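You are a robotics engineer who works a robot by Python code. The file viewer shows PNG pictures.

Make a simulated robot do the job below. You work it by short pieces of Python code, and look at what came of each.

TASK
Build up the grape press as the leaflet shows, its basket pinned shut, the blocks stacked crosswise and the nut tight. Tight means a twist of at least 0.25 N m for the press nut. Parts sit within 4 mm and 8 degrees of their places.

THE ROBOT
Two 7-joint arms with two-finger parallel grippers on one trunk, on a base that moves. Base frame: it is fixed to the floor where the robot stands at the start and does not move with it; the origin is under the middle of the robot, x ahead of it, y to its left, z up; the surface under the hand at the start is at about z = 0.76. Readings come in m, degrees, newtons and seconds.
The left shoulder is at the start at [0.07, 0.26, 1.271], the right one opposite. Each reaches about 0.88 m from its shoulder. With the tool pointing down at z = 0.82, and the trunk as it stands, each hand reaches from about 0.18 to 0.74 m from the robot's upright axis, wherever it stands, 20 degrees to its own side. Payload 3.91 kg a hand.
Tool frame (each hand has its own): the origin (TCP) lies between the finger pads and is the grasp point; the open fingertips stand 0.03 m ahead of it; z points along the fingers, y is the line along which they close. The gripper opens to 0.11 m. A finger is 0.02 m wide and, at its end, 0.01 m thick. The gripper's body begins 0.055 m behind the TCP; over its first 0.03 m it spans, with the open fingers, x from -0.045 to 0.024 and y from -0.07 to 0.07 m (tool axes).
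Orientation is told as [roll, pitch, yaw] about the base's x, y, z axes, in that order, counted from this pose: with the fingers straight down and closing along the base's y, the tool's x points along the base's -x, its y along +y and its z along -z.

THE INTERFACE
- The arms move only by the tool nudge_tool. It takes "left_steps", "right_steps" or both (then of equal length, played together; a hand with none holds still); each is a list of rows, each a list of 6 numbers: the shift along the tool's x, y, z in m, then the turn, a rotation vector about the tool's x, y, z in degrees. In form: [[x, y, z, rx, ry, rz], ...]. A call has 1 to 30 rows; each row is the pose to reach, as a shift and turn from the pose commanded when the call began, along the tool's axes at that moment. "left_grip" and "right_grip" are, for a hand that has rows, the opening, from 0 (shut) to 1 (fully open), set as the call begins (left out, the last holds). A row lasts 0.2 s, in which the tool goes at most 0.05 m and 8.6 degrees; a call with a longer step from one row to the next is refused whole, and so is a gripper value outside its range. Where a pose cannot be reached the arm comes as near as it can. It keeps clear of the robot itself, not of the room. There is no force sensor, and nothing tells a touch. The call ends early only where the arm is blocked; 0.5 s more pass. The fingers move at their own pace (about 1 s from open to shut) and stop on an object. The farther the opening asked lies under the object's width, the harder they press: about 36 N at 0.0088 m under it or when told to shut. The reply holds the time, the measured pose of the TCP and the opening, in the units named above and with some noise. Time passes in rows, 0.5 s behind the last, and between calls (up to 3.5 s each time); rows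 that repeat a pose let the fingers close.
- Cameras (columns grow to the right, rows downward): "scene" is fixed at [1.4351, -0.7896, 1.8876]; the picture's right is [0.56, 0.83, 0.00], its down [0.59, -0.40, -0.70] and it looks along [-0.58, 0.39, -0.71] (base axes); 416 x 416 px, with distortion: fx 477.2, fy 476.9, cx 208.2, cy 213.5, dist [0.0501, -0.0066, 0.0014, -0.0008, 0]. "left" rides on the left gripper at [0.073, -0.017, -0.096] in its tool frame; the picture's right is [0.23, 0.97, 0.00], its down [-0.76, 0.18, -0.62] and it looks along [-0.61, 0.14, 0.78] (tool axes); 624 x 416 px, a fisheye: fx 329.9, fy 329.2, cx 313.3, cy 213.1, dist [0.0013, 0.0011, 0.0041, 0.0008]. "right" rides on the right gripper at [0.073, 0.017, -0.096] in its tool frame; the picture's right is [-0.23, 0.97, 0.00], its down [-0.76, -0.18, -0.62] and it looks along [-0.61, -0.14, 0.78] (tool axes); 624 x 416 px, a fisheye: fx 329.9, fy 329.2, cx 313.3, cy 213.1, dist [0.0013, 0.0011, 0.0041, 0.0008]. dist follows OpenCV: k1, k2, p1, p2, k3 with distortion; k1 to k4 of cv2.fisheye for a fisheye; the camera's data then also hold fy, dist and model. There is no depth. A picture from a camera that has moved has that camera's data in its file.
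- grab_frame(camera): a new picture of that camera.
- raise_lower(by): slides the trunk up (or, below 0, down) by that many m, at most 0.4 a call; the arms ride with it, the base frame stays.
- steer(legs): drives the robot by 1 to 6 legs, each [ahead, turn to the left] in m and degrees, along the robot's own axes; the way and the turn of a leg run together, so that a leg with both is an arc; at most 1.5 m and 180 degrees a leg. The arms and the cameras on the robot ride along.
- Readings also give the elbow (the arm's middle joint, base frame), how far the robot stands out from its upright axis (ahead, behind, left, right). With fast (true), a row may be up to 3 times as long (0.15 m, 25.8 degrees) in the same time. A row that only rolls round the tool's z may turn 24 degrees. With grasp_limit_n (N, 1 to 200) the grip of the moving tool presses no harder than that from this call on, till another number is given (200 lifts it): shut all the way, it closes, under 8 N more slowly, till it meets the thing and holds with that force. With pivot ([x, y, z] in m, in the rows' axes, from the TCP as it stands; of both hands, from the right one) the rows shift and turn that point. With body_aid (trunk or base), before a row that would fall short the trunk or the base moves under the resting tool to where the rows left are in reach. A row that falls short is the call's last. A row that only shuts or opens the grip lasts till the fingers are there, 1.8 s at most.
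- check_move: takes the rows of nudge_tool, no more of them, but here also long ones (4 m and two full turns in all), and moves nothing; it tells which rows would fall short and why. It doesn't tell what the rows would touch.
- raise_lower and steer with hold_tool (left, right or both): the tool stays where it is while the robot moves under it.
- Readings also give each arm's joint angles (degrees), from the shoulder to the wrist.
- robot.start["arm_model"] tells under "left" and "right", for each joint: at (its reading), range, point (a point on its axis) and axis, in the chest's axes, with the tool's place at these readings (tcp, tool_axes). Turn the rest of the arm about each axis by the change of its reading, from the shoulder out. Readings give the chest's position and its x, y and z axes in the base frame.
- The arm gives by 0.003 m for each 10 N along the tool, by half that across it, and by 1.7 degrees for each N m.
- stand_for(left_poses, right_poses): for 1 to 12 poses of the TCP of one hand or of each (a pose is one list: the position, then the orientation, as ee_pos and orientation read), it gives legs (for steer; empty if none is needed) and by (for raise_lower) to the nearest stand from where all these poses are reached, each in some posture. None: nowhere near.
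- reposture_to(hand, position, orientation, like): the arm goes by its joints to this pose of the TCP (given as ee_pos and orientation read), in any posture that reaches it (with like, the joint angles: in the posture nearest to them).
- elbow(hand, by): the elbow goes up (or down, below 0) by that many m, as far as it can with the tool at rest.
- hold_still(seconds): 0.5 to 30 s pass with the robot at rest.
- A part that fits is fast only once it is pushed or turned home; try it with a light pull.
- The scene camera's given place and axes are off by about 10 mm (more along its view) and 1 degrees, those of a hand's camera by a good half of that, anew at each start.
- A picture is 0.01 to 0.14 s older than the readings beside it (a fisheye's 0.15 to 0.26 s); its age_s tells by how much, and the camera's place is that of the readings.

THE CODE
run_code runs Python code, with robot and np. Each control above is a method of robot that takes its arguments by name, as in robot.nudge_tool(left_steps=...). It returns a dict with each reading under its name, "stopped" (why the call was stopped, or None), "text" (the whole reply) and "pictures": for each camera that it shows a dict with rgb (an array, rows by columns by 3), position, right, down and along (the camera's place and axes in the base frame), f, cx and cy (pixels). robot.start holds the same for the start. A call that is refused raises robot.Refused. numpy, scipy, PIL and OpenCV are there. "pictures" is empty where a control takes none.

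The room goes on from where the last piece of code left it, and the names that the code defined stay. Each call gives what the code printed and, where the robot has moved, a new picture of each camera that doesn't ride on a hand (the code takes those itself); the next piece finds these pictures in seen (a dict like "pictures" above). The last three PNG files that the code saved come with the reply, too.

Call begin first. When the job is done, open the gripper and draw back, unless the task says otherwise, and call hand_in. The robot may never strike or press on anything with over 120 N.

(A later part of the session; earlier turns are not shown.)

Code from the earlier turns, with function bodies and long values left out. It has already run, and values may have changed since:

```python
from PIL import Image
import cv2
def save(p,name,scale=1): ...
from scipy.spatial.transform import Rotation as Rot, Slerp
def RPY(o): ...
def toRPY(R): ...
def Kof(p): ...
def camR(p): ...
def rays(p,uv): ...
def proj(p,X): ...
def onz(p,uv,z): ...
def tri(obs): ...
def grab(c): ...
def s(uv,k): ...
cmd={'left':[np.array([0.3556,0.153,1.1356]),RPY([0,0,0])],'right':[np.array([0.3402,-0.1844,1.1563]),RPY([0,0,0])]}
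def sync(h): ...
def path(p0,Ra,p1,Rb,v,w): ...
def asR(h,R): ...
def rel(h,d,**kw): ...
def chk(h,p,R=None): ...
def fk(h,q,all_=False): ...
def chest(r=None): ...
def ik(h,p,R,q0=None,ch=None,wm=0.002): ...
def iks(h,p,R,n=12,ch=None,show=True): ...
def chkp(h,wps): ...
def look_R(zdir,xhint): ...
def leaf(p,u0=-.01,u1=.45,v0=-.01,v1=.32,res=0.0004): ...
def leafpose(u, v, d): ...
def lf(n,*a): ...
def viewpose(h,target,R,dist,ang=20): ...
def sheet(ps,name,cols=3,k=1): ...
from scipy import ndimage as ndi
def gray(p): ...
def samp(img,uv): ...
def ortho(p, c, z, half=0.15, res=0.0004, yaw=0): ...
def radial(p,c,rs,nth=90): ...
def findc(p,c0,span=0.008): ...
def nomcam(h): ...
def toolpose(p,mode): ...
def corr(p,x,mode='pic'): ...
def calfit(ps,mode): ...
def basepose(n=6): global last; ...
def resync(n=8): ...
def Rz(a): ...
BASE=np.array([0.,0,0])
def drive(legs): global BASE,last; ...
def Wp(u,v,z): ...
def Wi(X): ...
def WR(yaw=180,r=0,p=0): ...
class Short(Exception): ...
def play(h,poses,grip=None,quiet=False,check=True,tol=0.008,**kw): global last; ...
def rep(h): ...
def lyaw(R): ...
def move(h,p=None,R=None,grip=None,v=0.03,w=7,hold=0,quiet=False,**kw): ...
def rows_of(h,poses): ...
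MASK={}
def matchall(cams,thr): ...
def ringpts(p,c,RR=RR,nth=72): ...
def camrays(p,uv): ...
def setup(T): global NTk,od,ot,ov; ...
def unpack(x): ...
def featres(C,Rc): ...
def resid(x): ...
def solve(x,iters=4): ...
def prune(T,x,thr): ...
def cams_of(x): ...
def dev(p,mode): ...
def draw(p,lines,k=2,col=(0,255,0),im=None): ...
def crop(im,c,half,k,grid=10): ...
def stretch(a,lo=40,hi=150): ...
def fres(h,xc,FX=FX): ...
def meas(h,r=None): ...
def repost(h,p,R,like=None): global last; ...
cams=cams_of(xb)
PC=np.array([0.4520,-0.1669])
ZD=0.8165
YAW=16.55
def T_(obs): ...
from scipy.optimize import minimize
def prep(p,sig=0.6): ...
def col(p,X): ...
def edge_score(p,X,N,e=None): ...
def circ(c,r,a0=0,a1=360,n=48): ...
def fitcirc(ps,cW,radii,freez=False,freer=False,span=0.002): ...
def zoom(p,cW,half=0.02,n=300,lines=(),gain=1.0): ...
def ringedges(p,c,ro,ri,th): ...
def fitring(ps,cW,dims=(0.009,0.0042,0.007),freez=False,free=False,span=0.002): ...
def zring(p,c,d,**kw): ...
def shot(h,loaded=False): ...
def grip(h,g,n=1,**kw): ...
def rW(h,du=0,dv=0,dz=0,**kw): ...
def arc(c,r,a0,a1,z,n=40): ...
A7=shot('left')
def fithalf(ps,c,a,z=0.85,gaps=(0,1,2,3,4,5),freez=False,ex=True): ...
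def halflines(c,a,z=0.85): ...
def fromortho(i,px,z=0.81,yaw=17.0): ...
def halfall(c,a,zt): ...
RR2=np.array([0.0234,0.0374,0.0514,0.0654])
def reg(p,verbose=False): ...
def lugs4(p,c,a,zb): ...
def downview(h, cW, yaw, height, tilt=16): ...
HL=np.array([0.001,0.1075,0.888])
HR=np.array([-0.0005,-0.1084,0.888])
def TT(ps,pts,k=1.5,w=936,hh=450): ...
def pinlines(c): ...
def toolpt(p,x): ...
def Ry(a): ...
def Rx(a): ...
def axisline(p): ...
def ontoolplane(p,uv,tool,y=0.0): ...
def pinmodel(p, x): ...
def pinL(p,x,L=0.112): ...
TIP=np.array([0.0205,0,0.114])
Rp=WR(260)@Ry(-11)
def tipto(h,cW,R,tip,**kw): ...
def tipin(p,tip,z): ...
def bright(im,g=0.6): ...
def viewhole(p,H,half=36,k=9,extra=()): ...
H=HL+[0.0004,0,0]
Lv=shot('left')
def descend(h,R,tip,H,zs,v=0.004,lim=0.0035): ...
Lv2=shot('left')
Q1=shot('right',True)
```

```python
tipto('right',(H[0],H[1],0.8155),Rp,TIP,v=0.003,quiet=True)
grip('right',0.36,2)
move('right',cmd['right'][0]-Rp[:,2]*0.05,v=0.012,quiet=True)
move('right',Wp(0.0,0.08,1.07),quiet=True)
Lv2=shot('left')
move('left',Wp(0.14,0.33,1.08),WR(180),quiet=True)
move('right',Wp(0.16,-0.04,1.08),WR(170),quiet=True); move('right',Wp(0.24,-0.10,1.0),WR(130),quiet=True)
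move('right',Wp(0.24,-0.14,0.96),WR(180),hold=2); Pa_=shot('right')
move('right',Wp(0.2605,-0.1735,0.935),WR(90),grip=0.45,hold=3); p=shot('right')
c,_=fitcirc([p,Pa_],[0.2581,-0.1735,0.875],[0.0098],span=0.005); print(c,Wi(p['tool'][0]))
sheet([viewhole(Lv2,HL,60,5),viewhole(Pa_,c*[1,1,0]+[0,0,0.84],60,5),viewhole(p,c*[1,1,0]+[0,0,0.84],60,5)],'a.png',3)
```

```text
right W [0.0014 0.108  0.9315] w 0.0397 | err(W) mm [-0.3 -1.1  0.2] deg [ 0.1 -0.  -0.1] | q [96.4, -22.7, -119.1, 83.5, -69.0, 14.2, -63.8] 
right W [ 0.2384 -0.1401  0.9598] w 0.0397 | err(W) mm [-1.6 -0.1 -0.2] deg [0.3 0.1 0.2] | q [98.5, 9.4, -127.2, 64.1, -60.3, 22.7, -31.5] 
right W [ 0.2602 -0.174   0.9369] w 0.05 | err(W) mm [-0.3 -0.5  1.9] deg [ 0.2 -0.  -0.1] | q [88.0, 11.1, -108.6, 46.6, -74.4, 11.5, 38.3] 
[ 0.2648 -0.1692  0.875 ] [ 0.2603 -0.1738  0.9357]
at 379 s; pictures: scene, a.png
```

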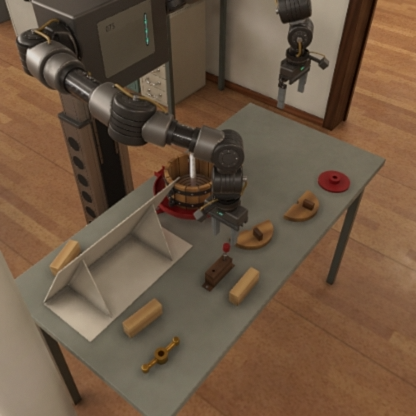

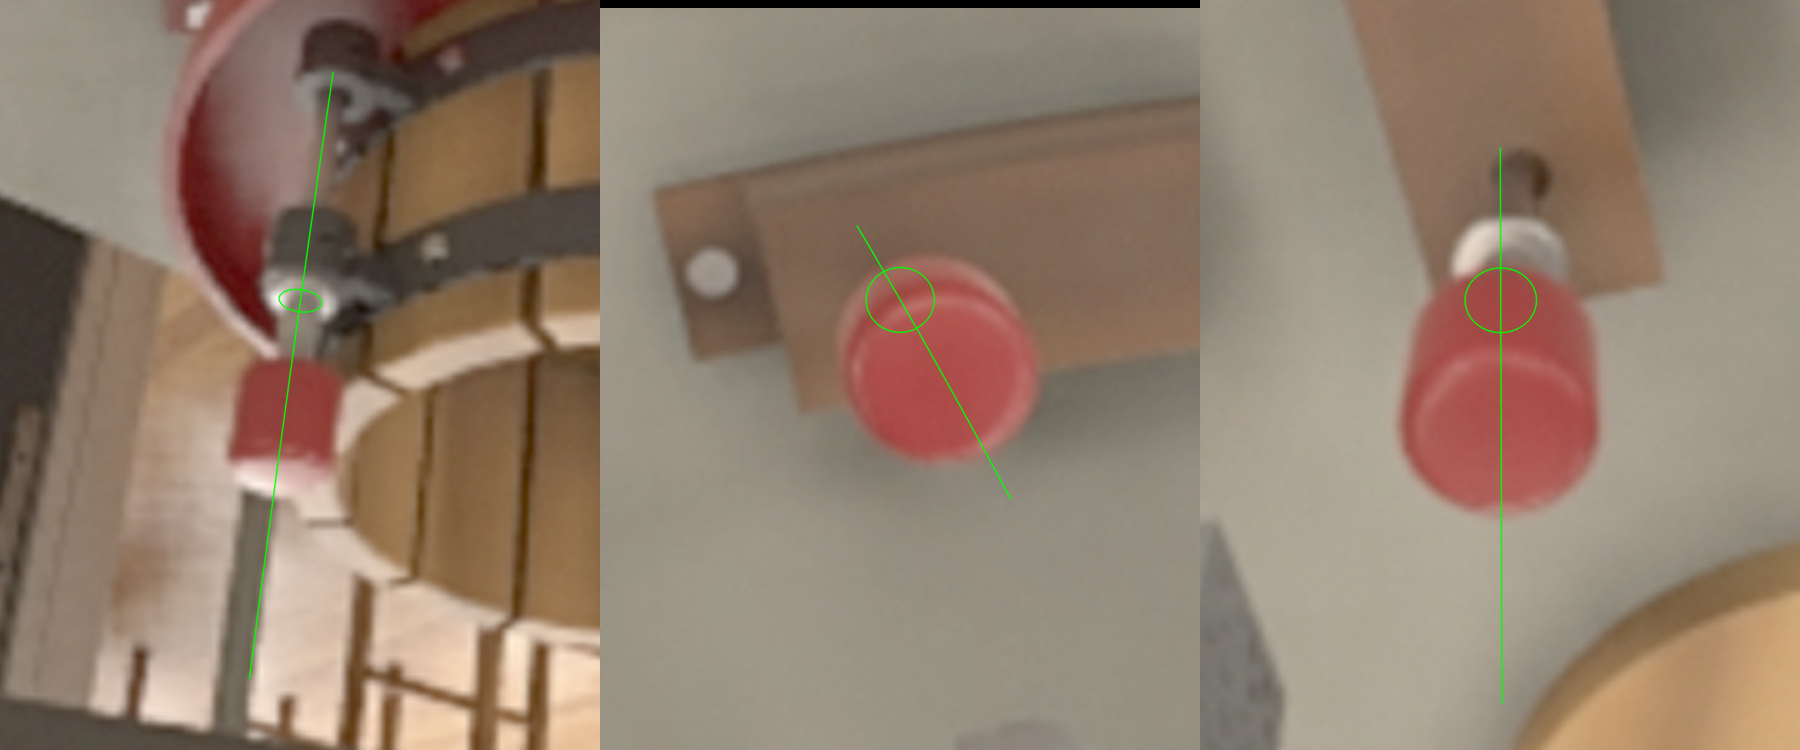

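```python
move('right',Wp(0.2612,-0.1732,0.935),WR(138.5),quiet=True)
move('right',Wp(0.2612,-0.1732,0.880),v=0.012,hold=1)
grip('right',0.0,3,grasp_limit_n=30); Pg=shot('right')
move('right',Wp(0.2612,-0.1732,0.95),v=0.008,quiet=True); move('right',Wp(0.2612,-0.1732,1.02),quiet=True)
move('right',Wp(0.17,-0.02,1.03),WR(180),hold=2); Ph=shot('right')
R=WR(270)@Ry(-30); t=viewpose('left',Wp(0.175,-0.02,0.96),R,0.30,24)
move('left',t,R,hold=2); Lv=shot('left')
xp=[0,0,0.004,0,0]
im=draw(Lv,pinL(Ph,xp),k=4); im2=draw(Ph,pinL(Ph,xp),k=4)
sheet([im[200:1000,1000:1450],im2[250:1050,1050:1500]],'a.png',2)
```

```text
right W [ 0.2614 -0.1727  0.8807] w 0.05 | err(W) mm [0.2 0.5 0.7] deg [-0.1  0.2 -0.1] | q [86.5, 7.5, -124.5, 44.6, -61.6, 21.5, -3.9] 
right W [ 0.2609 -0.1732  0.882 ] w 0.0199 | err(W) mm [-0.3  0.   2. ] deg [-0.   0.1 -0.2] | q [86.6, 7.6, -124.4, 45.0, -61.6, 21.2, -3.8] 
right W [ 0.1698 -0.0201  1.0309] w 0.0199 | err(W) mm [-0.2 -0.1  0.9] deg [ 0.1  0.2 -0.2] | q [104.0, 2.9, -114.2, 78.1, -69.7, 18.7, -13.6] 
left W [0.168  0.1103 1.0881] w 0.1101 | err(W) mm [-0.1 -0.4 -1. ] deg [-0.   0.4 -0.1] | q [98.6, 25.1, -96.1, 90.3, -59.1, 19.8, 71.1]
at 394 s; pictures: scene, a.png
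```

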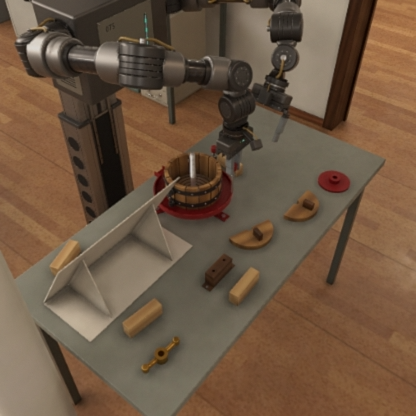

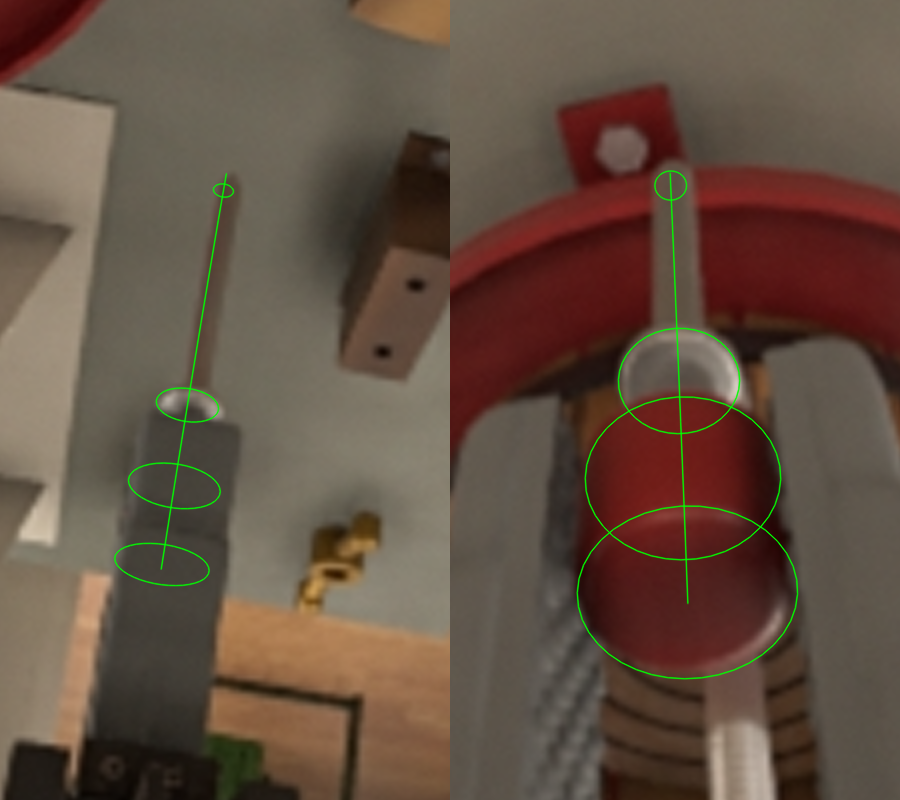

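```python
TIP=np.array([0.0014,0.0003,0.1165]); Rp=WR(95)@Ry(-0.5)
move('left',Wp(0.12,0.33,1.12),WR(200),quiet=True)
move('right',Wp(0.15,-0.03,1.11),quiet=True)
tipto('right',(0.08,-0.04,1.0),Rp,TIP,quiet=True)
tipto('right',(HR[0],HR[1],0.99),Rp,TIP,quiet=True)
tipto('right',(HR[0],HR[1],0.93),Rp,TIP,v=0.015,quiet=True)
tipto('right',(HR[0],HR[1],0.895),Rp,TIP,v=0.01,hold=2); Q1=shot('right')
print('tip',tipin(Q1,TIP,0)); q=reg(Q1,True)
sheet([viewhole(Q1,HR,36,10,extra=[[toolpt(Q1,TIP)],[toolpt(Q1,TIP)-[0,0,0.007]]])],'a.png',1)
```

```text
right W [ 0.0006 -0.1082  1.0113] w 0.0199 | err(W) mm [ 0.9 -0.2 -0.2] deg [0.1 0.  0.1] | q [105.1, 20.4, -111.6, 128.3, -68.2, 1.2, 101.2] 
tip [-0.0003 -0.1085  0.8947]
reg n 11 shift W [-0.24 -0.75  0.8 ] med 0.11 tool [-0.0003 -0.1089  1.0121]
at 404 s; pictures: scene, a.png
```

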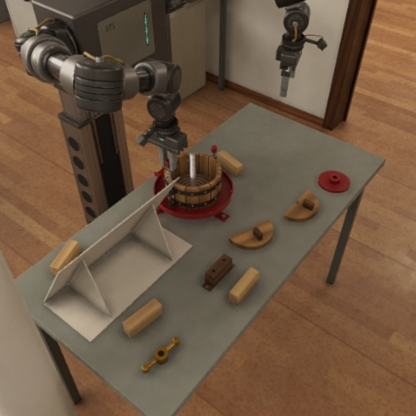

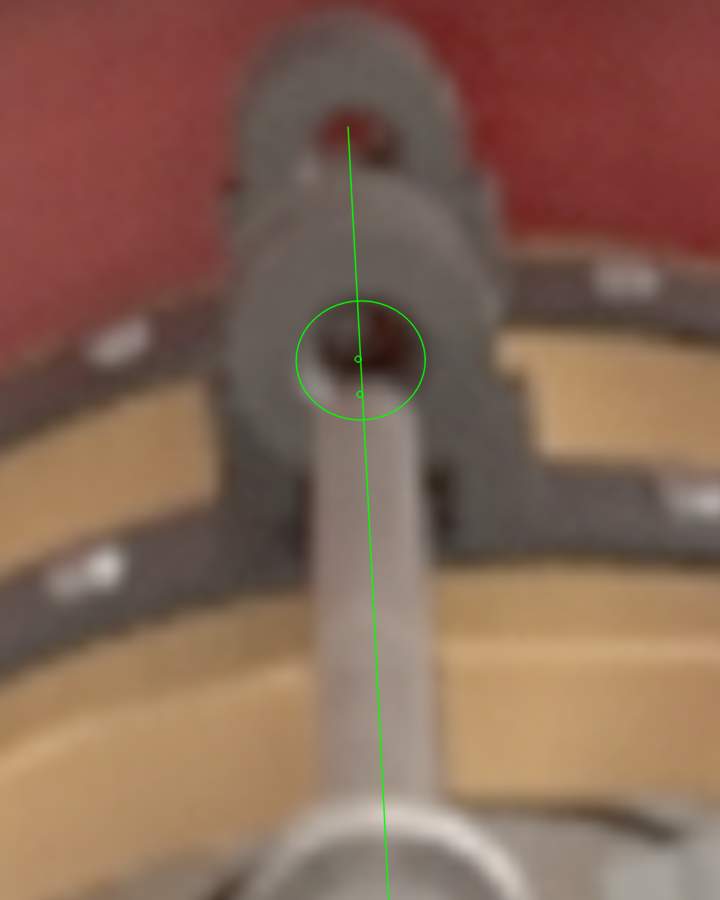

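```python
H=HR+[-0.0001,-0.0005,0]
ok=descend('right',Rp,TIP,H,[0.884,0.876,0.866],v=0.003)
Qa=shot('right')
if ok: ok=descend('right',Rp,TIP,H,[0.842,0.833,0.826,0.820,0.816,0.813,0.811],v=0.003)
Q1=shot('right',True)
sheet([viewhole(Qa,HR-[0,0,0.02],50,6),viewhole(Q1,HR-[0,0,0.02],50,6)],'a.png',2)
```

```text
right W [-0.0006 -0.1076  0.9998] w 0.0199 | err(W) mm [-0.2  0.9 -0.7] deg [0.1 0.  0.1] | q [104.5, 20.0, -113.2, 127.9, -67.0, -0.1, 100.7] 
right W [-0.001  -0.1077  0.9925] w 0.0199 | err(W) mm [-0.7  0.8 -0. ] deg [0.1 0.1 0.2] | q [103.5, 19.8, -113.5, 127.5, -66.9, -1.1, 100.5] 
right W [ 0.0001 -0.1093  0.9813] w 0.0199 | err(W) mm [ 0.4 -0.9 -1.2] deg [0.1 0.1 0.2] | q [102.0, 19.6, -114.2, 126.6, -66.7, -2.5, 99.7] 
right W [-0.0012 -0.1075  0.9583] w 0.0199 | err(W) mm [-0.8  1.  -0.2] deg [0.1 0.  0.1] | q [98.7, 19.3, -115.5, 125.1, -66.2, -5.9, 98.3] 
right W [-0.0011 -0.108   0.9491] w 0.0199 | err(W) mm [-0.8  0.5 -0.4] deg [ 0.1 -0.1  0.1] | q [97.6, 19.1, -115.9, 124.6, -66.1, -7.1, 98.0] 
right W [-0.0015 -0.1092  0.9414] w 0.0199 | err(W) mm [-1.1 -0.7 -1.1] deg [0.1 0.  0.1] | q [96.7, 19.0, -116.3, 123.8, -65.9, -7.8, 97.3] 
right W [-0.0008 -0.1096  0.9365] w 0.0199 | err(W) mm [-0.4 -1.1 -0. ] deg [0.1 0.  0.1] | q [95.9, 19.0, -116.6, 123.4, -65.7, -8.6, 96.8] 
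right W [-0.0016 -0.1084  0.9349] w 0.0199 | err(W) mm [-1.2  0.   2.4] deg [-0.  -0.   0.2] | q [95.5, 18.9, -116.7, 123.0, -65.6, -8.8, 96.5] 
right W [-0.0016 -0.1083  0.9348] w 0.0199 | err(W) mm [-1.3  0.2  5.3] deg [ 0.  -0.1  0.1] | q [95.5, 18.9, -116.7, 122.9, -65.7, -8.9, 96.5] 
resist at 0.813
at 414 s; pictures: scene, a.png
```

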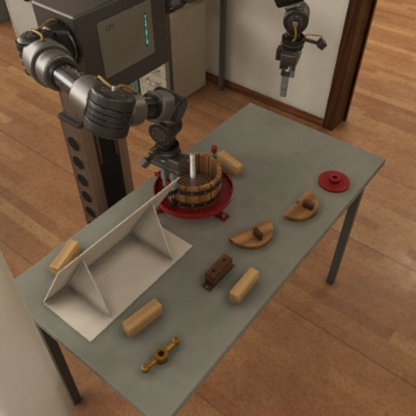

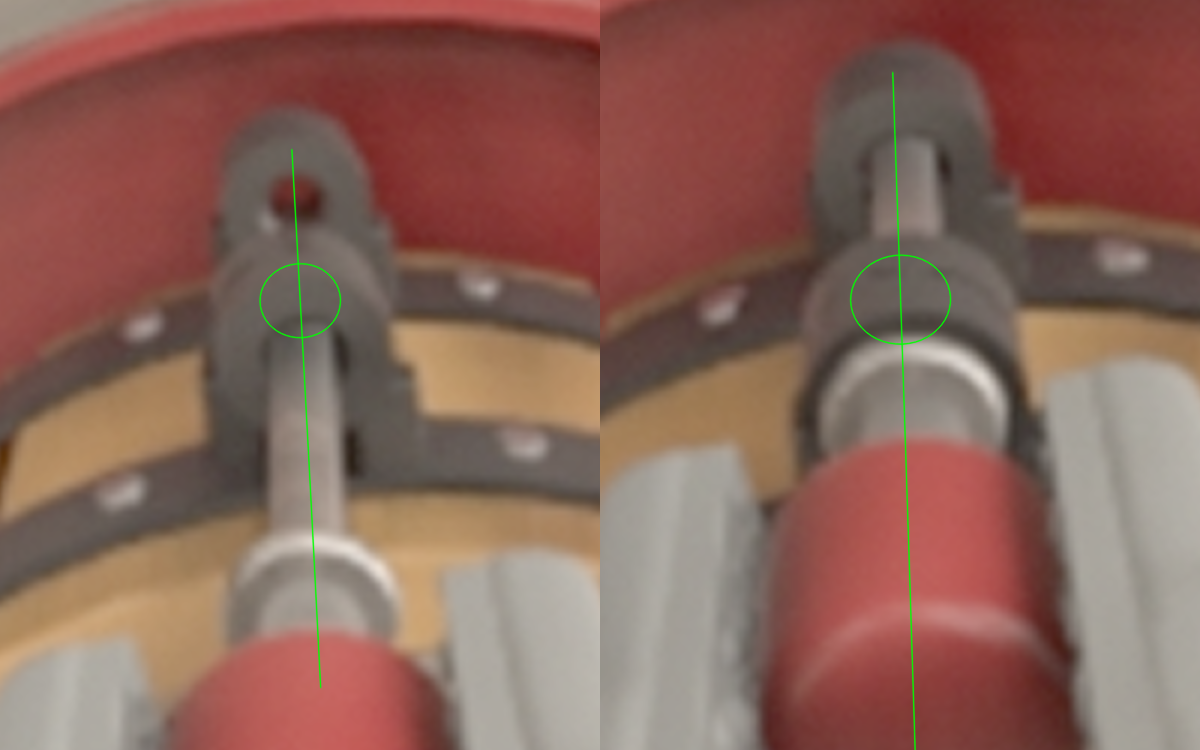

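```python
tipto('right',(H[0],H[1],0.8175),Rp,TIP,v=0.003,quiet=True)
grip('right',0.36,2)
move('right',cmd['right'][0]+[0,0,0.05],v=0.012,quiet=True)
move('right',Wp(0.0,-0.09,1.08),grip=1.0,quiet=True)
move('right',Wp(0.07,-0.015,1.08),WR(180),hold=2); V5=reg(shot('right'),True)
HP=[]
for (u,v,z),y in [((0.24,-0.02,0.98),180),((0.235,-0.06,0.92),90),((0.22,0.0,0.94),270)]:
    move('right',Wp(u,v,z+0.05),WR(y),quiet=True); move('right',Wp(u,v,z),WR(y),hold=2,quiet=True); HP.append(shot('right'))
sheet([p['rgb'][:300] for p in HP+[V5]],'b.png',2,1.5)
```

```text
right W [-0.0012 -0.1082  0.9354] w 0.0397 | err(W) mm [-0.8  0.2  1.4] deg [0.1 0.  0.1] | q [95.6, 19.0, -116.6, 123.0, -65.7, -8.6, 96.5] 
right W [ 0.0701 -0.0164  1.0795] w 0.1097 | err(W) mm [ 0.1 -1.4 -0.5] deg [0.2 0.  0.1] | q [114.7, 6.4, -112.4, 106.0, -64.7, 18.3, 9.5] 
reg n 115 shift W [ 0.25 -0.8  -1.56] med 0.04 tool [ 0.0702 -0.0165  1.0783]
at 435 s; pictures: scene, b.png
```

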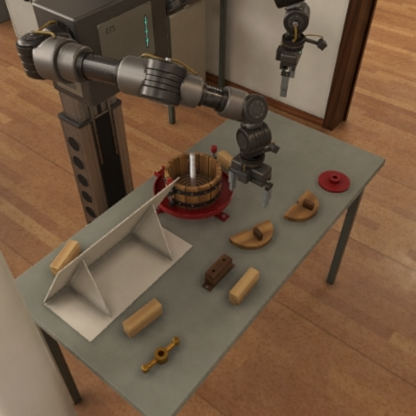

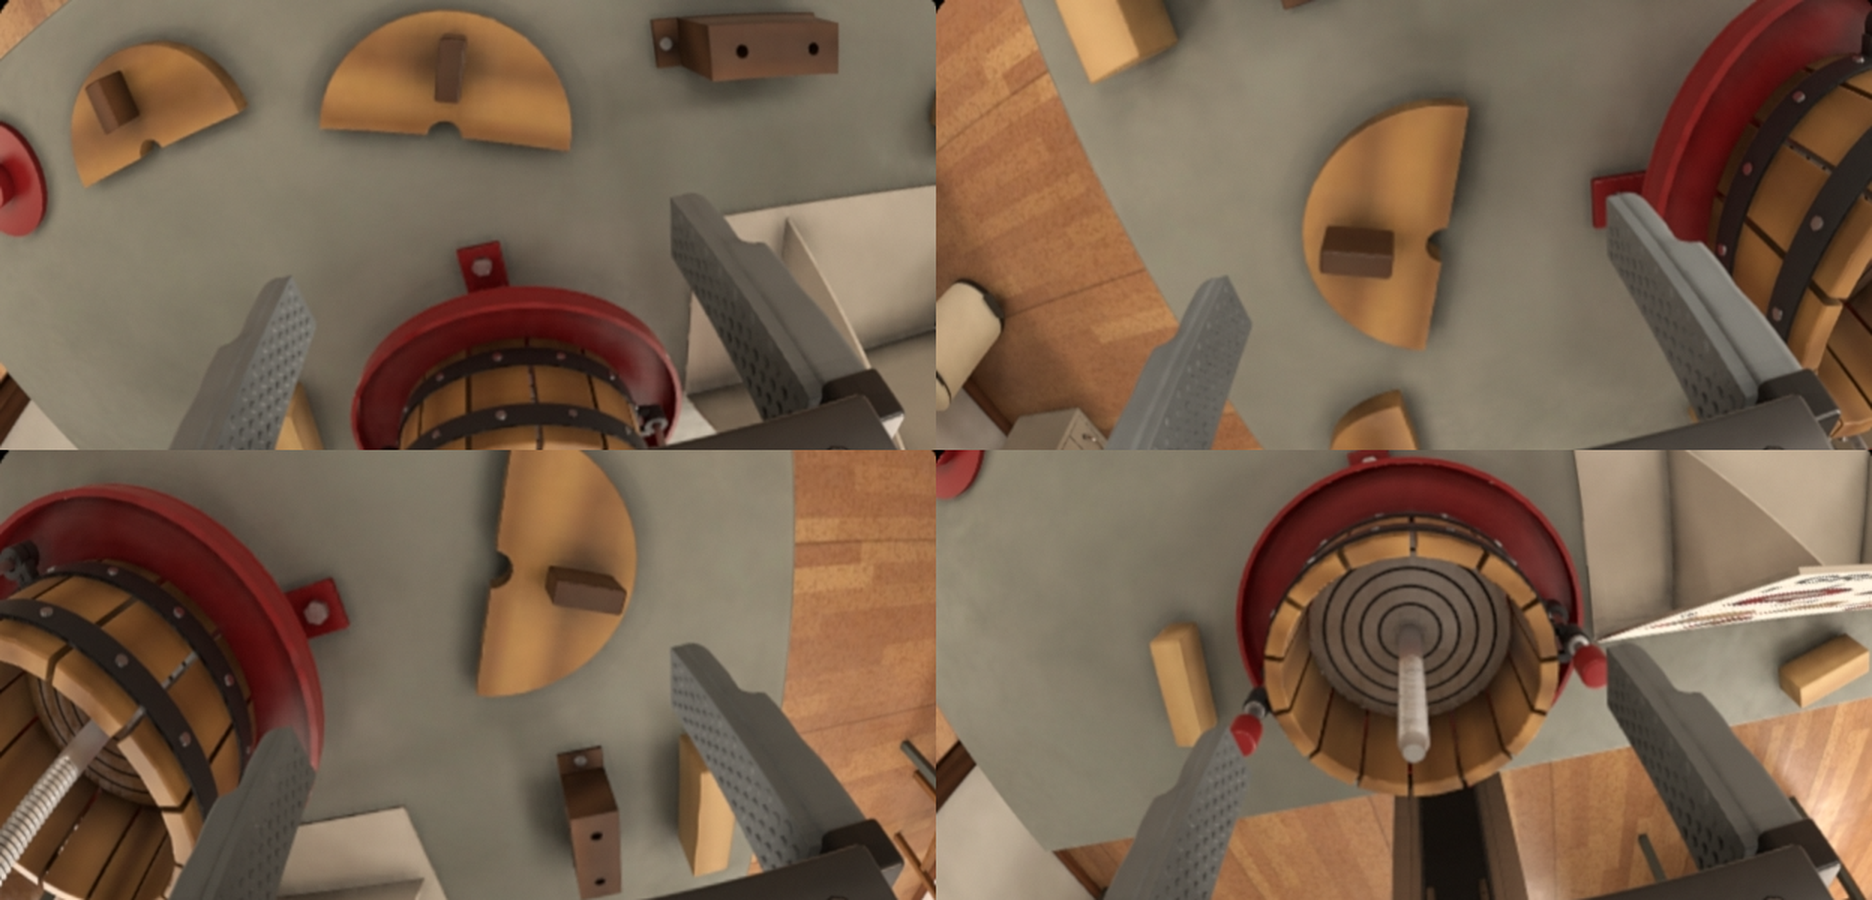

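```python
print('R corner',TT(HP,[(570,151),(1467,106),(479,696)])); print('L corner',TT(HP[:2],[(321,128),(1424,349)]))
print('handle',TT(HP,[(459,103),(1393,259),(550,606)]),TT(HP,[(443,41),(1320,274),(626,595)]))
def segs(p,A,B,n=10,trim=0.1):
    t=np.linspace(trim,1-trim,n)[:,None]; X=A+(B-A)*t; N=np.cross(B-A,X-p['position']); N/=np.linalg.norm(N,axis=1)[:,None]; return X,N
def boxE(p,c,R,d,skipbottom=False,n=10):
    # c: centre (world), R axes, d full dims
    cl=(p['position']-c)@R; h=np.array(d)/2; E=[]
    for ax in range(3):
        a,b=(ax+1)%3,(ax+2)%3
        for sa in (-1,1):
            for sb in (-1,1):
                va=sa*cl[a]>h[a]; vb=sb*cl[b]>h[b]
                if not(va or vb): continue
                P=np.zeros(3);P[a]=sa*h[a];P[b]=sb*h[b]; A=P.copy();B=P.copy();A[ax]=-h[ax];B[ax]=h[ax]
                if skipbottom and A[2]<0 and B[2]<0: continue
                E.append(segs(p,c+R@A,c+R@B,max(4,int(n*d[ax]/0.04)))+(va!=vb,))
    return E
def okpix(p,X):
    uv=proj(p,X); m=(uv[:,0]>3)&(uv[:,0]<620)&(uv[:,1]>3)&(uv[:,1]<412); u=np.clip((uv*2).astype(int),0,[1247,831])
    return m&(p.get('mask',MASK[p['h']])[u[:,1],u[:,0]]>0)
def fitmodel(ps,Efun,x0,free,step,grid=None,keep=None,it=2):
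    x0=np.array(x0,float); free=np.array(free); step=np.array(step,float)
    def f(y):
        x=x0.copy(); x[free]+=y*step[free]; tot=0
        for p in ps:
            E=Efun(p,x); X=np.vstack([e[0] for e in E]); N=np.vstack([e[1] for e in E]); m=okpix(p,X)
            if keep is not None: m&=keep(p,X)
            if m.sum()>3: tot-=edge_score(p,X[m],N[m]).mean()
        return tot
    n=len(free); y=np.zeros(n)
    if grid:
        import itertools
        y=min([np.r_[g,np.zeros(n-len(g))] for g in itertools.product(*grid)],key=f)
    for i in range(it):
        y=minimize(f,y,method='Nelder-Mead',options=dict(initial_simplex=np.vstack([y,y+np.eye(n)*(0.8 if i==0 else -0.4)]),xatol=0.02,fatol=1e-4,maxfev=150*n,adaptive=True)).x
    x=x0.copy(); x[free]+=y*step[free]; return x
def hpE(p,x):
    # u,v,angle,ztop,R,flat offset,notch r,thickness, handle: r0,len,wid,height
    c=Wp(x[0],x[1],x[3]); R=Rz(YAW+x[2]); E=[circ(c,x[4],x[2]-84,x[2]+84,40),circ(c,x[6],x[2]-60,x[2]+60,6)]
    for sg in (-1,1): E.append(segs(p,c+R@[x[5],sg*0.012,0],c+R@[x[5],sg*x[4],0],14))
    cl=(p['position']-c)@R
    if cl[0]<-0.02:
        for sg in (-1,1): E.append(segs(p,c+R@[x[5],sg*0.012,-x[7]],c+R@[x[5],sg*x[4],-x[7]],8))
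    X,N=circ(c-[0,0,x[7]],x[4],x[2]-84,x[2]+84,30); v=p['position']-X; m=(v*N).sum(1)/np.linalg.norm(v,axis=1)>0.15
    if m.any(): E.append((X[m],N[m]))
    return E+boxE(p,c+R@[x[8],0,x[11]/2],R,x[9:12],n=8)
def showE(p,Efun,x,k=4,pad=15,mx=620):
    E=Efun(p,x); im=draw(p,[e[0] for e in E if len(e[0])>1],k=k); uv=proj(p,np.vstack([e[0] for e in E])); c=(uv.min(0)+uv.max(0))/2; h=np.ptp(uv,axis=0).max()/2+pad
    im=cv2.copyMakeBorder(im,900,900,900,900,0); a=((c-h)*k).astype(int)+900; n=int(2*h*k)
    return cv2.resize(im[a[1]:a[1]+n,a[0]:a[0]+n],(mx,mx),interpolation=cv2.INTER_AREA)
```

```text
R corner (array([ 0.2052, -0.0712,  0.7797]), [0.0016, 0.0003, 0.0019])
L corner (array([0.2558, 0.0706, 0.7818]), [0.0002, 0.0002])
handle (array([ 0.2539, -0.0138,  0.808 ]), [0.0012, 0.0008, 0.0008]) (array([ 0.29  , -0.0144,  0.8097]), [0.0015, 0.0007, 0.0011])
at 435 s; pictures: none, as the robot has not moved
```

```python
x0=[0.2297,0.0,-19.6,0.775,0.076,0.001,0.010,0.014,0.045,0.036,0.012,0.033]
st=[.001,.001,.7,.001,.001,.001,.001,.001,.001,.001,.001,.001]
g=np.arange(-4,4.1,2)
xh=fitmodel(HP,hpE,x0,[0,1,2,3,4],st,grid=[g,g,[-1,0,1],[-2,0,2,4]])
print(xh)
xh=fitmodel(HP,hpE,xh,[8,11,9,10],st,grid=[g,g,[-2,0,2],[-1,1]])
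xh=fitmodel(HP,hpE,xh,list(range(12)),st); print(xh)
sheet([showE(p,hpE,xh) for p in HP],'a.png',3)
```

```text
[  0.2294   0.0009 -19.8546   0.7812   0.0763   0.001    0.01     0.014    0.045    0.036    0.012    0.033 ]
[  0.2295   0.002  -19.6362   0.7794   0.0767   0.0008   0.0105   0.018    0.0463   0.035    0.0128   0.0266]
at 435 s; pictures: a.png
```

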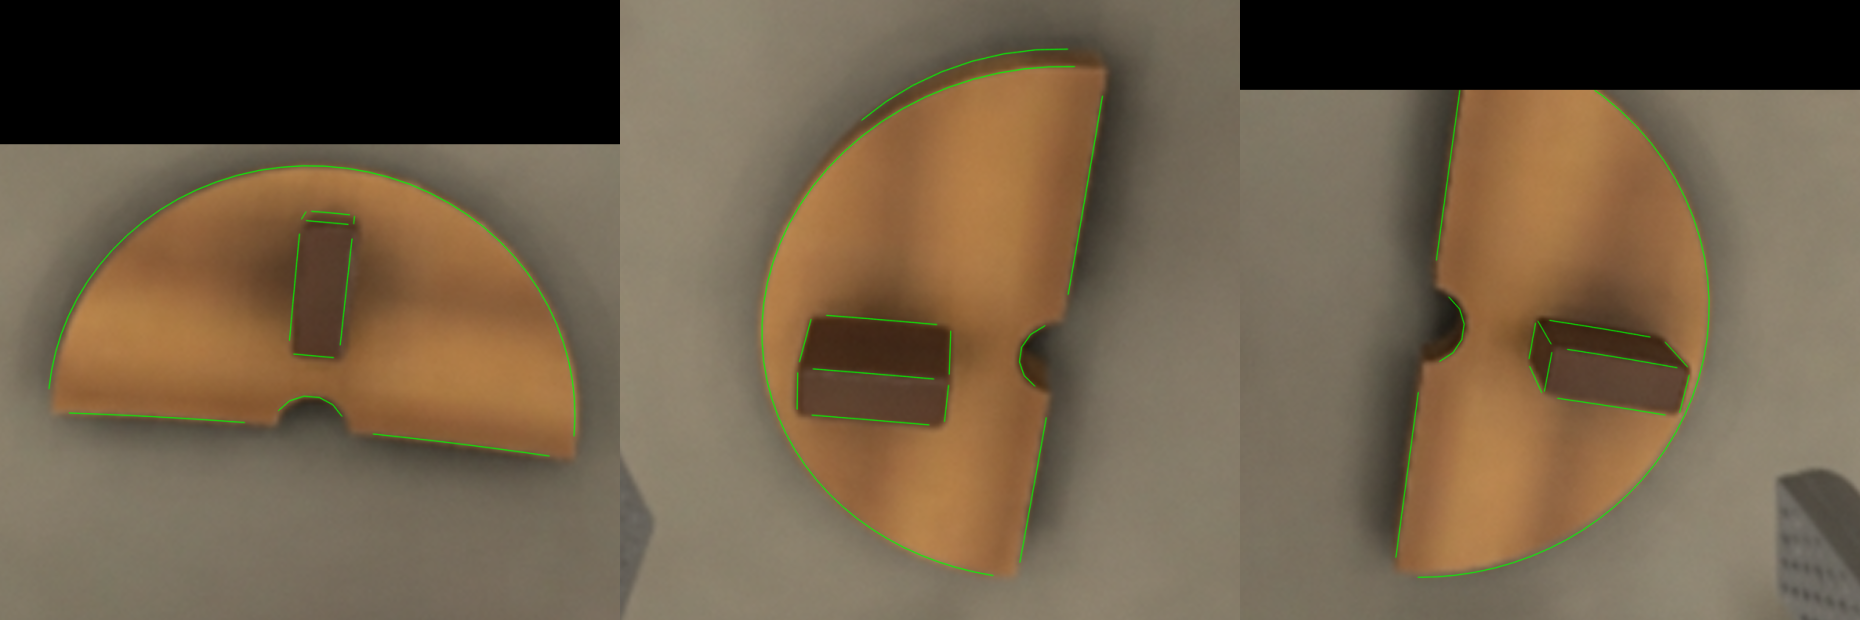

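```python
def hp_pose(c,a,ztop,lean=18,r=0.039,dz=0.0065):
    R=WR(180+a)@Ry(-lean); tip=Wp(c[0]+r*np.cos(np.radians(a)),c[1]+r*np.sin(np.radians(a)),ztop+dz)
    return tip-0.03*R[:,2],R
t,R=hp_pose(xh[:2],xh[2],0.7785); print(Wi(t),R[:,2]@Rz(YAW))
# second half plate, rough
c2=Wi(onz(HP[0],s([(85,186),(246,103),(151,150)],1.5),0.779)); print(c2)
d=c2[0]-c2[1]; a2=np.degrees(np.arctan2(-d[0],d[1])); xh2=xh.copy(); xh2[:3]=[*(c2[0]+c2[1])[:2]/2,a2]
xh2=fitmodel([cams[30],cams[32]],hpE,xh2,[0,1,2],st,grid=[g,g,g]); print(xh2[:3])
cp,cR=chest()
def tryik(h,t,R,fw,dz,q0):
    q,e,m=ik(h,t,R,q0,(cp+cR[:,0]*fw+[0,0,dz],cR)); return f"{e*1000:.0f}mm m{m:.0f} j7={q[6]:.0f}"
q0=[100,10,-118,90,-65,10,0]
for fw,dz in [(0,0),(0.05,-0.1),(0.08,-0.05),(0.08,-0.12),(0.11,-0.08)]:
    print(fw,dz,'pick1R',tryik('right',t,R,fw,dz,q0),'pick2L',tryik('left',*hp_pose(xh2[:2],xh2[2],0.779),fw,dz,q0),'backR',tryik('right',*hp_pose([0,0],0,0.835),fw,dz,q0),'frontL',tryik('left',*hp_pose([0,0],180,0.835),fw,dz,q0[:6]+[-150]),'frontL hi',tryik('left',*hp_pose([0,0],180,0.94),fw,dz,q0[:6]+[-150]),'frontR',tryik('right',*hp_pose([0,0],180,0.835),fw,dz,q0[:6]+[-150]))
print('edge',Wi(onz(A7,s([(600,1265-960),(240,1215-960)],2),0.76)),'robot',Wi([*BASE[:2],0]))
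```

```text
[ 0.2749 -0.0142  0.8135] [-0.291   0.1038 -0.9511]
[[0.2829 0.2724 0.779 ]
 [0.2866 0.1127 0.779 ]
 [0.2838 0.196  0.779 ]]
[0.2811 0.1975 0.23  ]
0 0 pick1R 52mm m0 j7=-6 pick2L 84mm m0 j7=-36 backR 0mm m21 j7=-7 frontL 0mm m3 j7=-140 frontL hi 0mm m3 j7=-132 frontR 0mm m10 j7=-135
0.05 -0.1 pick1R 7mm m0 j7=-9 pick2L 40mm m0 j7=-42 backR 0mm m24 j7=10 frontL 2mm m0 j7=-121 frontL hi 0mm m2 j7=-120 frontR 0mm m1 j7=-112
0.08 -0.05 pick1R 0mm m2 j7=-5 pick2L 29mm m0 j7=-42 backR 0mm m24 j7=12 frontL 16mm m0 j7=-121 frontL hi 9mm m0 j7=-115 frontR 5mm m0 j7=-106
0.08 -0.12 pick1R 0mm m10 j7=-8 pick2L 22mm m0 j7=-45 backR 0mm m25 j7=17 frontL 14mm m0 j7=-117 frontL hi 0mm m1 j7=-114 frontR 5mm m0 j7=-103
0.11 -0.08 pick1R 0mm m18 j7=-9 pick2L 8mm m0 j7=-45 backR 0mm m25 j7=20 frontL 30mm m0 j7=-117 frontL hi 18mm m0 j7=-110 frontR 19mm m0 j7=-102
edge [[-0.1951  0.4236  0.76  ]
 [-0.1991  0.6154  0.76  ]] robot [-0.4042  0.0335  0.    ]
at 435 s; pictures: none, as the robot has not moved
```

```python
move('right',Wp(0.18,-0.05,1.12),WR(180),grip=0.36,quiet=True)
move('left',Wp(0.03,0.28,1.13),WR(180),quiet=True)
drive([[0,24]])
t,R=hp_pose(xh[:2],xh[2],0.7785)
move('right',t+[0,0,0.2],R,quiet=True)
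move('right',t-R[:,2]*0.07,R,hold=3); last=robot.hold_still(seconds=0.5); p=shot('right')
def fingermask(p):
    # mask out the fingers at the present opening
    m=np.full((832,1248),255,np.uint8); t,R=p['tool']; w=p['w']/2
    for sg in (-1,1):
        for z0,z1,th in ((0.0,0.031,0.011),(-0.056,0.001,0.017)):
            P=np.array([[x,sg*y,z] for x in (-0.0105,0.0105) for y in (w-0.0005,w+th) for z in (z0,z1)])
            cv2.fillConvexPoly(m,cv2.convexHull((proj(p,t+P@R.T)*2+.5).astype(np.int32)),0)
    body={'left':[(0,832),(0,760),(110,560),(190,440),(600,505),(1020,562),(1070,690),(1125,832)],'right':[(120,832),(175,655),(700,625),(1000,560),(1160,520),(1248,660),(1248,832)]}[p['h']]
    cv2.fillPoly(m,[np.array(body)],0); p['mask']=cv2.erode(m,np.ones((9,9),np.uint8)); return p
fingermask(p)
x1=fitmodel([p],hpE,xh,[0,1,2],st,grid=[g,g,[-1,0,1]]); print(x1[:3])
Image.fromarray(showE(p,hpE,x1,mx=800)).save('a.png')
```

```text
base [ 0.0565 -0.2536 41.5   ] None
left W [-0.1084  0.4358  1.13  ] w 0.1101 | err(W) mm [-0.3  4.  -0. ] deg [-0.2  0.  -0.2] | q [127.1, 35.5, -117.3, 125.6, -69.0, 21.7, -3.9] 
right W [0.1612 0.195  1.1202] w 0.0397 | err(W) mm [-2.4  3.1  0.2] deg [-0.2  0.1  0.3] | q [115.4, 5.4, -116.2, 78.9, -71.9, 29.5, -17.2] 
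right W [ 0.2954 -0.0199  0.8796] w 0.0397 | err(W) mm [ 0.1  1.6 -0.5] deg [-0.1  0.3  0.2] | q [86.4, 19.8, -133.6, 41.5, -60.4, 46.6, -17.0] 
[  0.2299   0.0005 -19.8467]
at 446 s; pictures: scene, a.png
```

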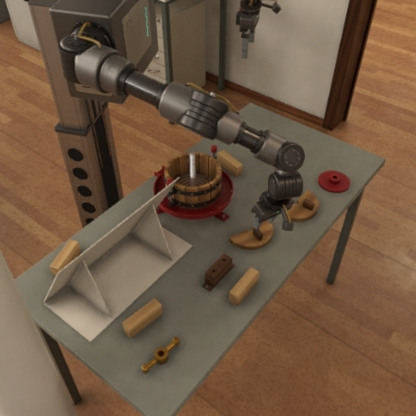

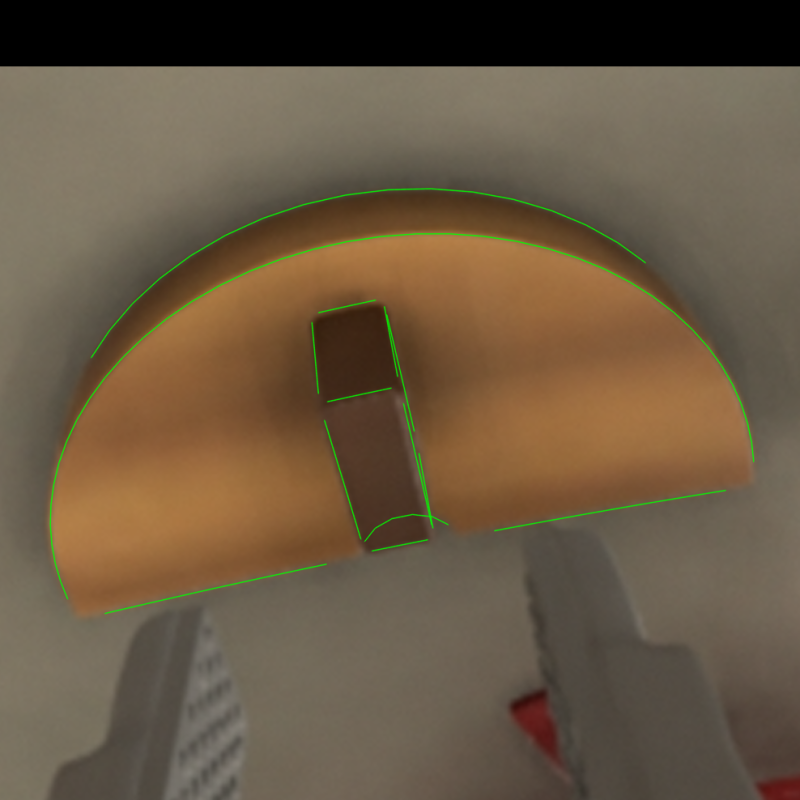

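```python
t,R=hp_pose(x1[:2],x1[2],0.779); t=t-0.7*(p['tool'][0]-p['cmd'][0])
move('right',t,R,v=0.012,hold=1)
grip('right',0.0,3,grasp_limit_n=45); Pg=fingermask(shot('right'))
xg=fitmodel([Pg],hpE,x1,[0,1,2],st); print(xg[:3])
def rel_to_tool(p,c,a):
    t,R=p['tool']; return R.T@(Wp(*c)-t),R.T@Rz(YAW+a)
HG=rel_to_tool(Pg,[xg[0],xg[1],xg[3]],xg[2]); print(HG[0])
move('right',t+[0,0,0.03],v=0.01,quiet=True); move('right',t+Rz(YAW)@[-0.02,0,0.29],hold=1); Ph=fingermask(shot('right'))
sheet([Pg['rgb'][:280],Ph['rgb'][:280]],'a.png',1,1.5)
```

```text
right W [ 0.2732 -0.0141  0.8151] w 0.0397 | err(W) mm [-2.3  2.5  0.8] deg [-0.1  0.3  0.6] | q [79.1, 18.6, -131.3, 39.1, -55.9, 42.7, -15.2] 
right W [ 0.2733 -0.0141  0.8148] w 0.0135 | err(W) mm [-2.2  2.5  0.5] deg [-0.2  0.2 -0. ] | q [79.0, 18.7, -131.1, 39.1, -55.9, 42.6, -14.9] 
[  0.2299   0.0007 -19.8959]
[-0.0339  0.      0.048 ]
right W [ 0.2552 -0.0147  1.1038] w 0.0135 | err(W) mm [-0.3  1.9 -0.5] deg [-0.2  0.3 -0.1] | q [114.4, 28.9, -127.7, 71.1, -75.9, 46.1, -7.8]
at 453 s; pictures: scene, a.png
```

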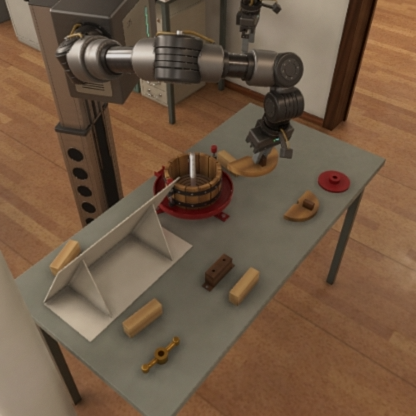

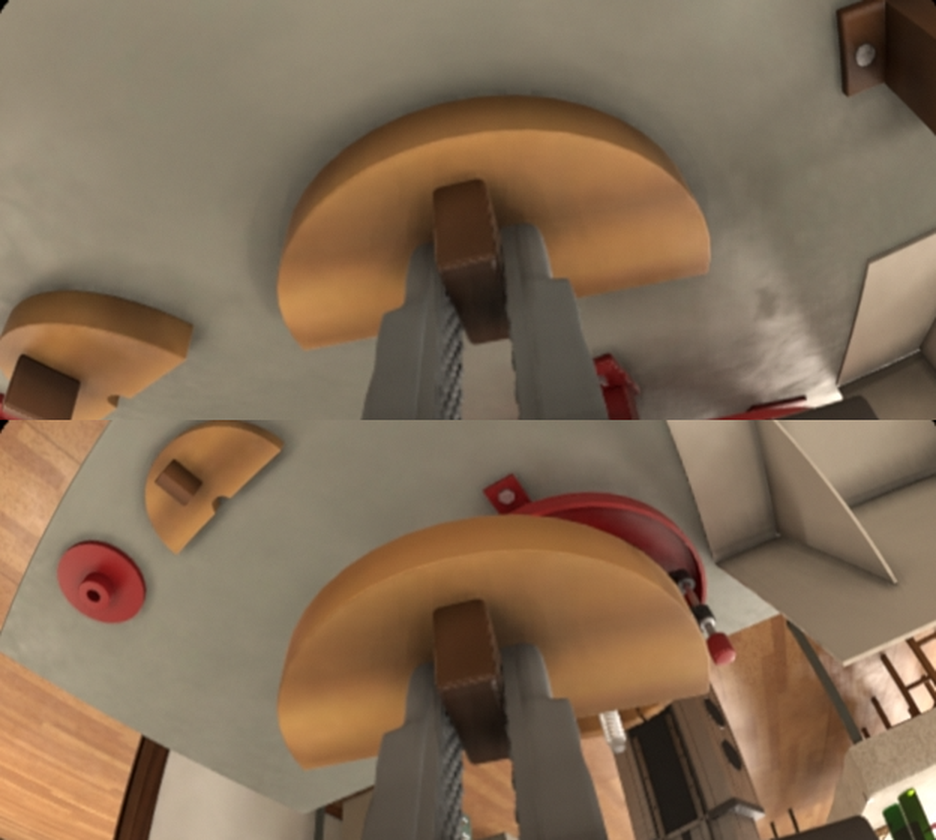

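```python
def ringpts(p,c,RR=RR,nth=72,bmin=55):
    out=[]
    for k,r in enumerate(RR):
        r_=r+np.arange(-0.006,0.00601,0.0001)
        I,uv=radial(p,c,r_,nth); I=ndi.gaussian_filter1d(I,5,axis=1)
        for j in range(nth):
            i=I[j].argmin(); a_,b_=I[j,:25].mean(),I[j,-25:].mean(); b=min(a_,b_)
            x,y=uv[j,i]
            if not(2<x<621 and 2<y<413): continue
            if 22<i<98 and b-I[j,i]>0.2*b and abs(a_-b_)<20 and b>bmin:
                rgb=p['rgb'][int(uv[j,0,1].clip(0,415)),int(uv[j,0,0].clip(0,623))].astype(float)
                if rgb[2]>0.58*rgb[0]: out.append((k,x,y))
    return np.array(out)
RG=[]
for (u,v,z),y,l in [((0.0,0.06,1.09),180,-5),((0.02,0.05,1.10),200,0)]:
    move('right',Wp(u,v,z),WR(y)@Ry(-l),hold=2); p=shot('right'); RG.append(p); q=reg(p,True); print(' tool-cmd',(q['tool'][0]-p['cmd'][0])@Rz(YAW)*1000)
sheet([draw(p,[circ(np.r_[PC,ZD],r)[0] for r in RR2]+[circ(np.r_[PC,0.901],0.08)[0]],k=1.5)[:450] for p in RG],'a.png',2)
```

```text
right W [-0.0006  0.0614  1.0891] w 0.0135 | err(W) mm [-0.6  1.4 -0.9] deg [-0.1  0.4  0.2] | q [118.1, 18.2, -106.4, 137.2, -69.4, 10.2, 51.8] 
reg n 148 shift W [ 1.04 -0.04 -0.97] med 0.05 tool [0.0005 0.0611 1.0886]
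 tool-cmd [ 0.5032  1.0815 -1.4238]
right W [0.018  0.0518 1.1019] w 0.0135 | err(W) mm [-2.   1.8  1.9] deg [-0.3  0.1  0.2] | q [118.7, 23.8, -106.8, 133.0, -68.8, 16.3, 22.9] 
reg n 96 shift W [-0.74 -0.19 -0.05] med 0.06 tool [0.0181 0.0512 1.101 ]
 tool-cmd [-1.9247  1.1651  0.9505]
at 456 s; pictures: scene, a.png
```

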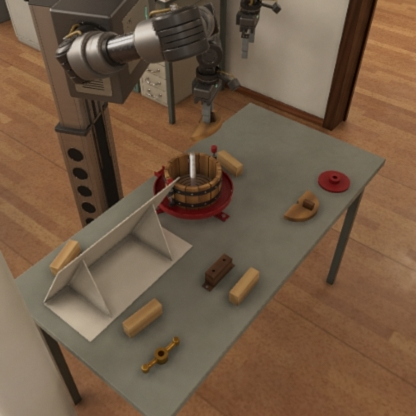

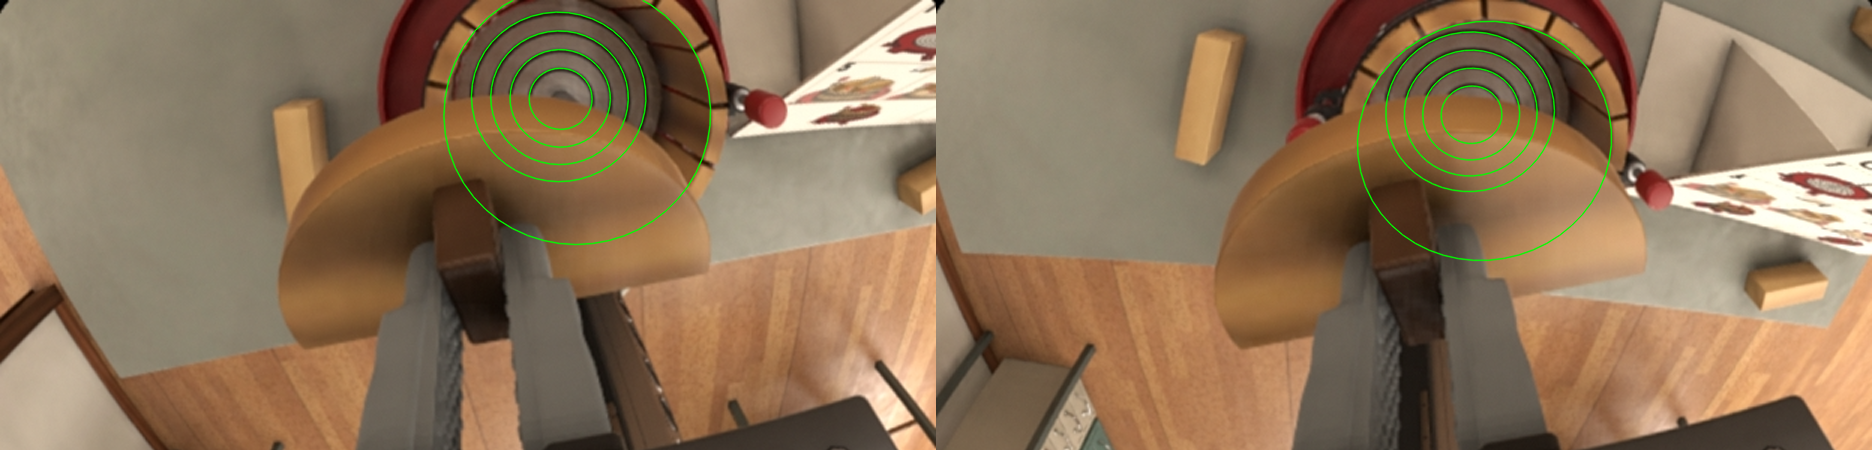

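```python
def shiftframe(dW):
    for h in cmd: cmd[h][0]=cmd[h][0]+Rz(YAW)@np.array(dW)*1e-3
shiftframe([-0.8,1.3,0])
def objto(h,G,cW,a,**kw):
    R=Rz(YAW+a)@G[1].T; return move(h,Wp(*cW)-R@G[0],R,**kw)
def objpose(p,G):
    t,R=p['tool']; Ro=Rz(-YAW)@R@G[1]; return Wi(t+R@G[0]),Rot.from_matrix(Ro).as_euler('xyz',degrees=True)
objto('right',HG,(0.016,0,1.02),0,quiet=True)
objto('right',HG,(0.016,0,0.935),0,v=0.015,quiet=True)
objto('right',HG,(0.0005,0,0.925),0,v=0.005,hold=1); Q1=fingermask(shot('right'))
R=WR(280)@Ry(-25); t=viewpose('left',Wp(0,0,0.90),R,0.33,24); print(Wi(t))
move('left',t+Rz(YAW)@[0,0.1,0.04],R,grip=1.0,quiet=True); move('left',t,R,hold=2); Lv=reg(shot('left'),True)
xq=xh.copy(); xq[:4]=[0.0005,0,0,0.925]
print(objpose(Q1,HG))
def full(p,Efun,x,extra=(),k=2): return draw(p,[e[0] for e in Efun(p,x) if len(e[0])>1]+list(extra),k=k)
Image.fromarray(np.vstack([full(Lv,hpE,xq,[circ(np.r_[PC,0.901],0.08)[0]])[:520],full(Q1,hpE,xq,[circ(np.r_[PC,0.901],0.08)[0]])[:560]])).save('a.png')
```

```text
right W [0.0467 0.0014 0.9607] w 0.0135 | err(W) mm [-0.9  1.3  0.6] deg [-0.3  0.1  0.3] | q [98.5, 34.9, -116.8, 118.1, -62.9, 13.8, 15.8] 
[-0.0338  0.1378  1.0597]
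left W [-0.0328  0.1409  1.0609] w 0.1101 | err(W) mm [0.9 3.1 1.2] deg [-0.3  0.  -0.2] | q [102.7, 8.0, -100.8, 117.4, -50.9, 4.7, 96.6] 
reg n 15 shift W [-2.25  1.85  1.06] med 0.1 tool [-0.0358  0.1409  1.0613]
(array([-0.0002,  0.0005,  0.9252]), array([-0.1809,  0.0888,  0.1653]))
at 465 s; pictures: scene, a.png
```

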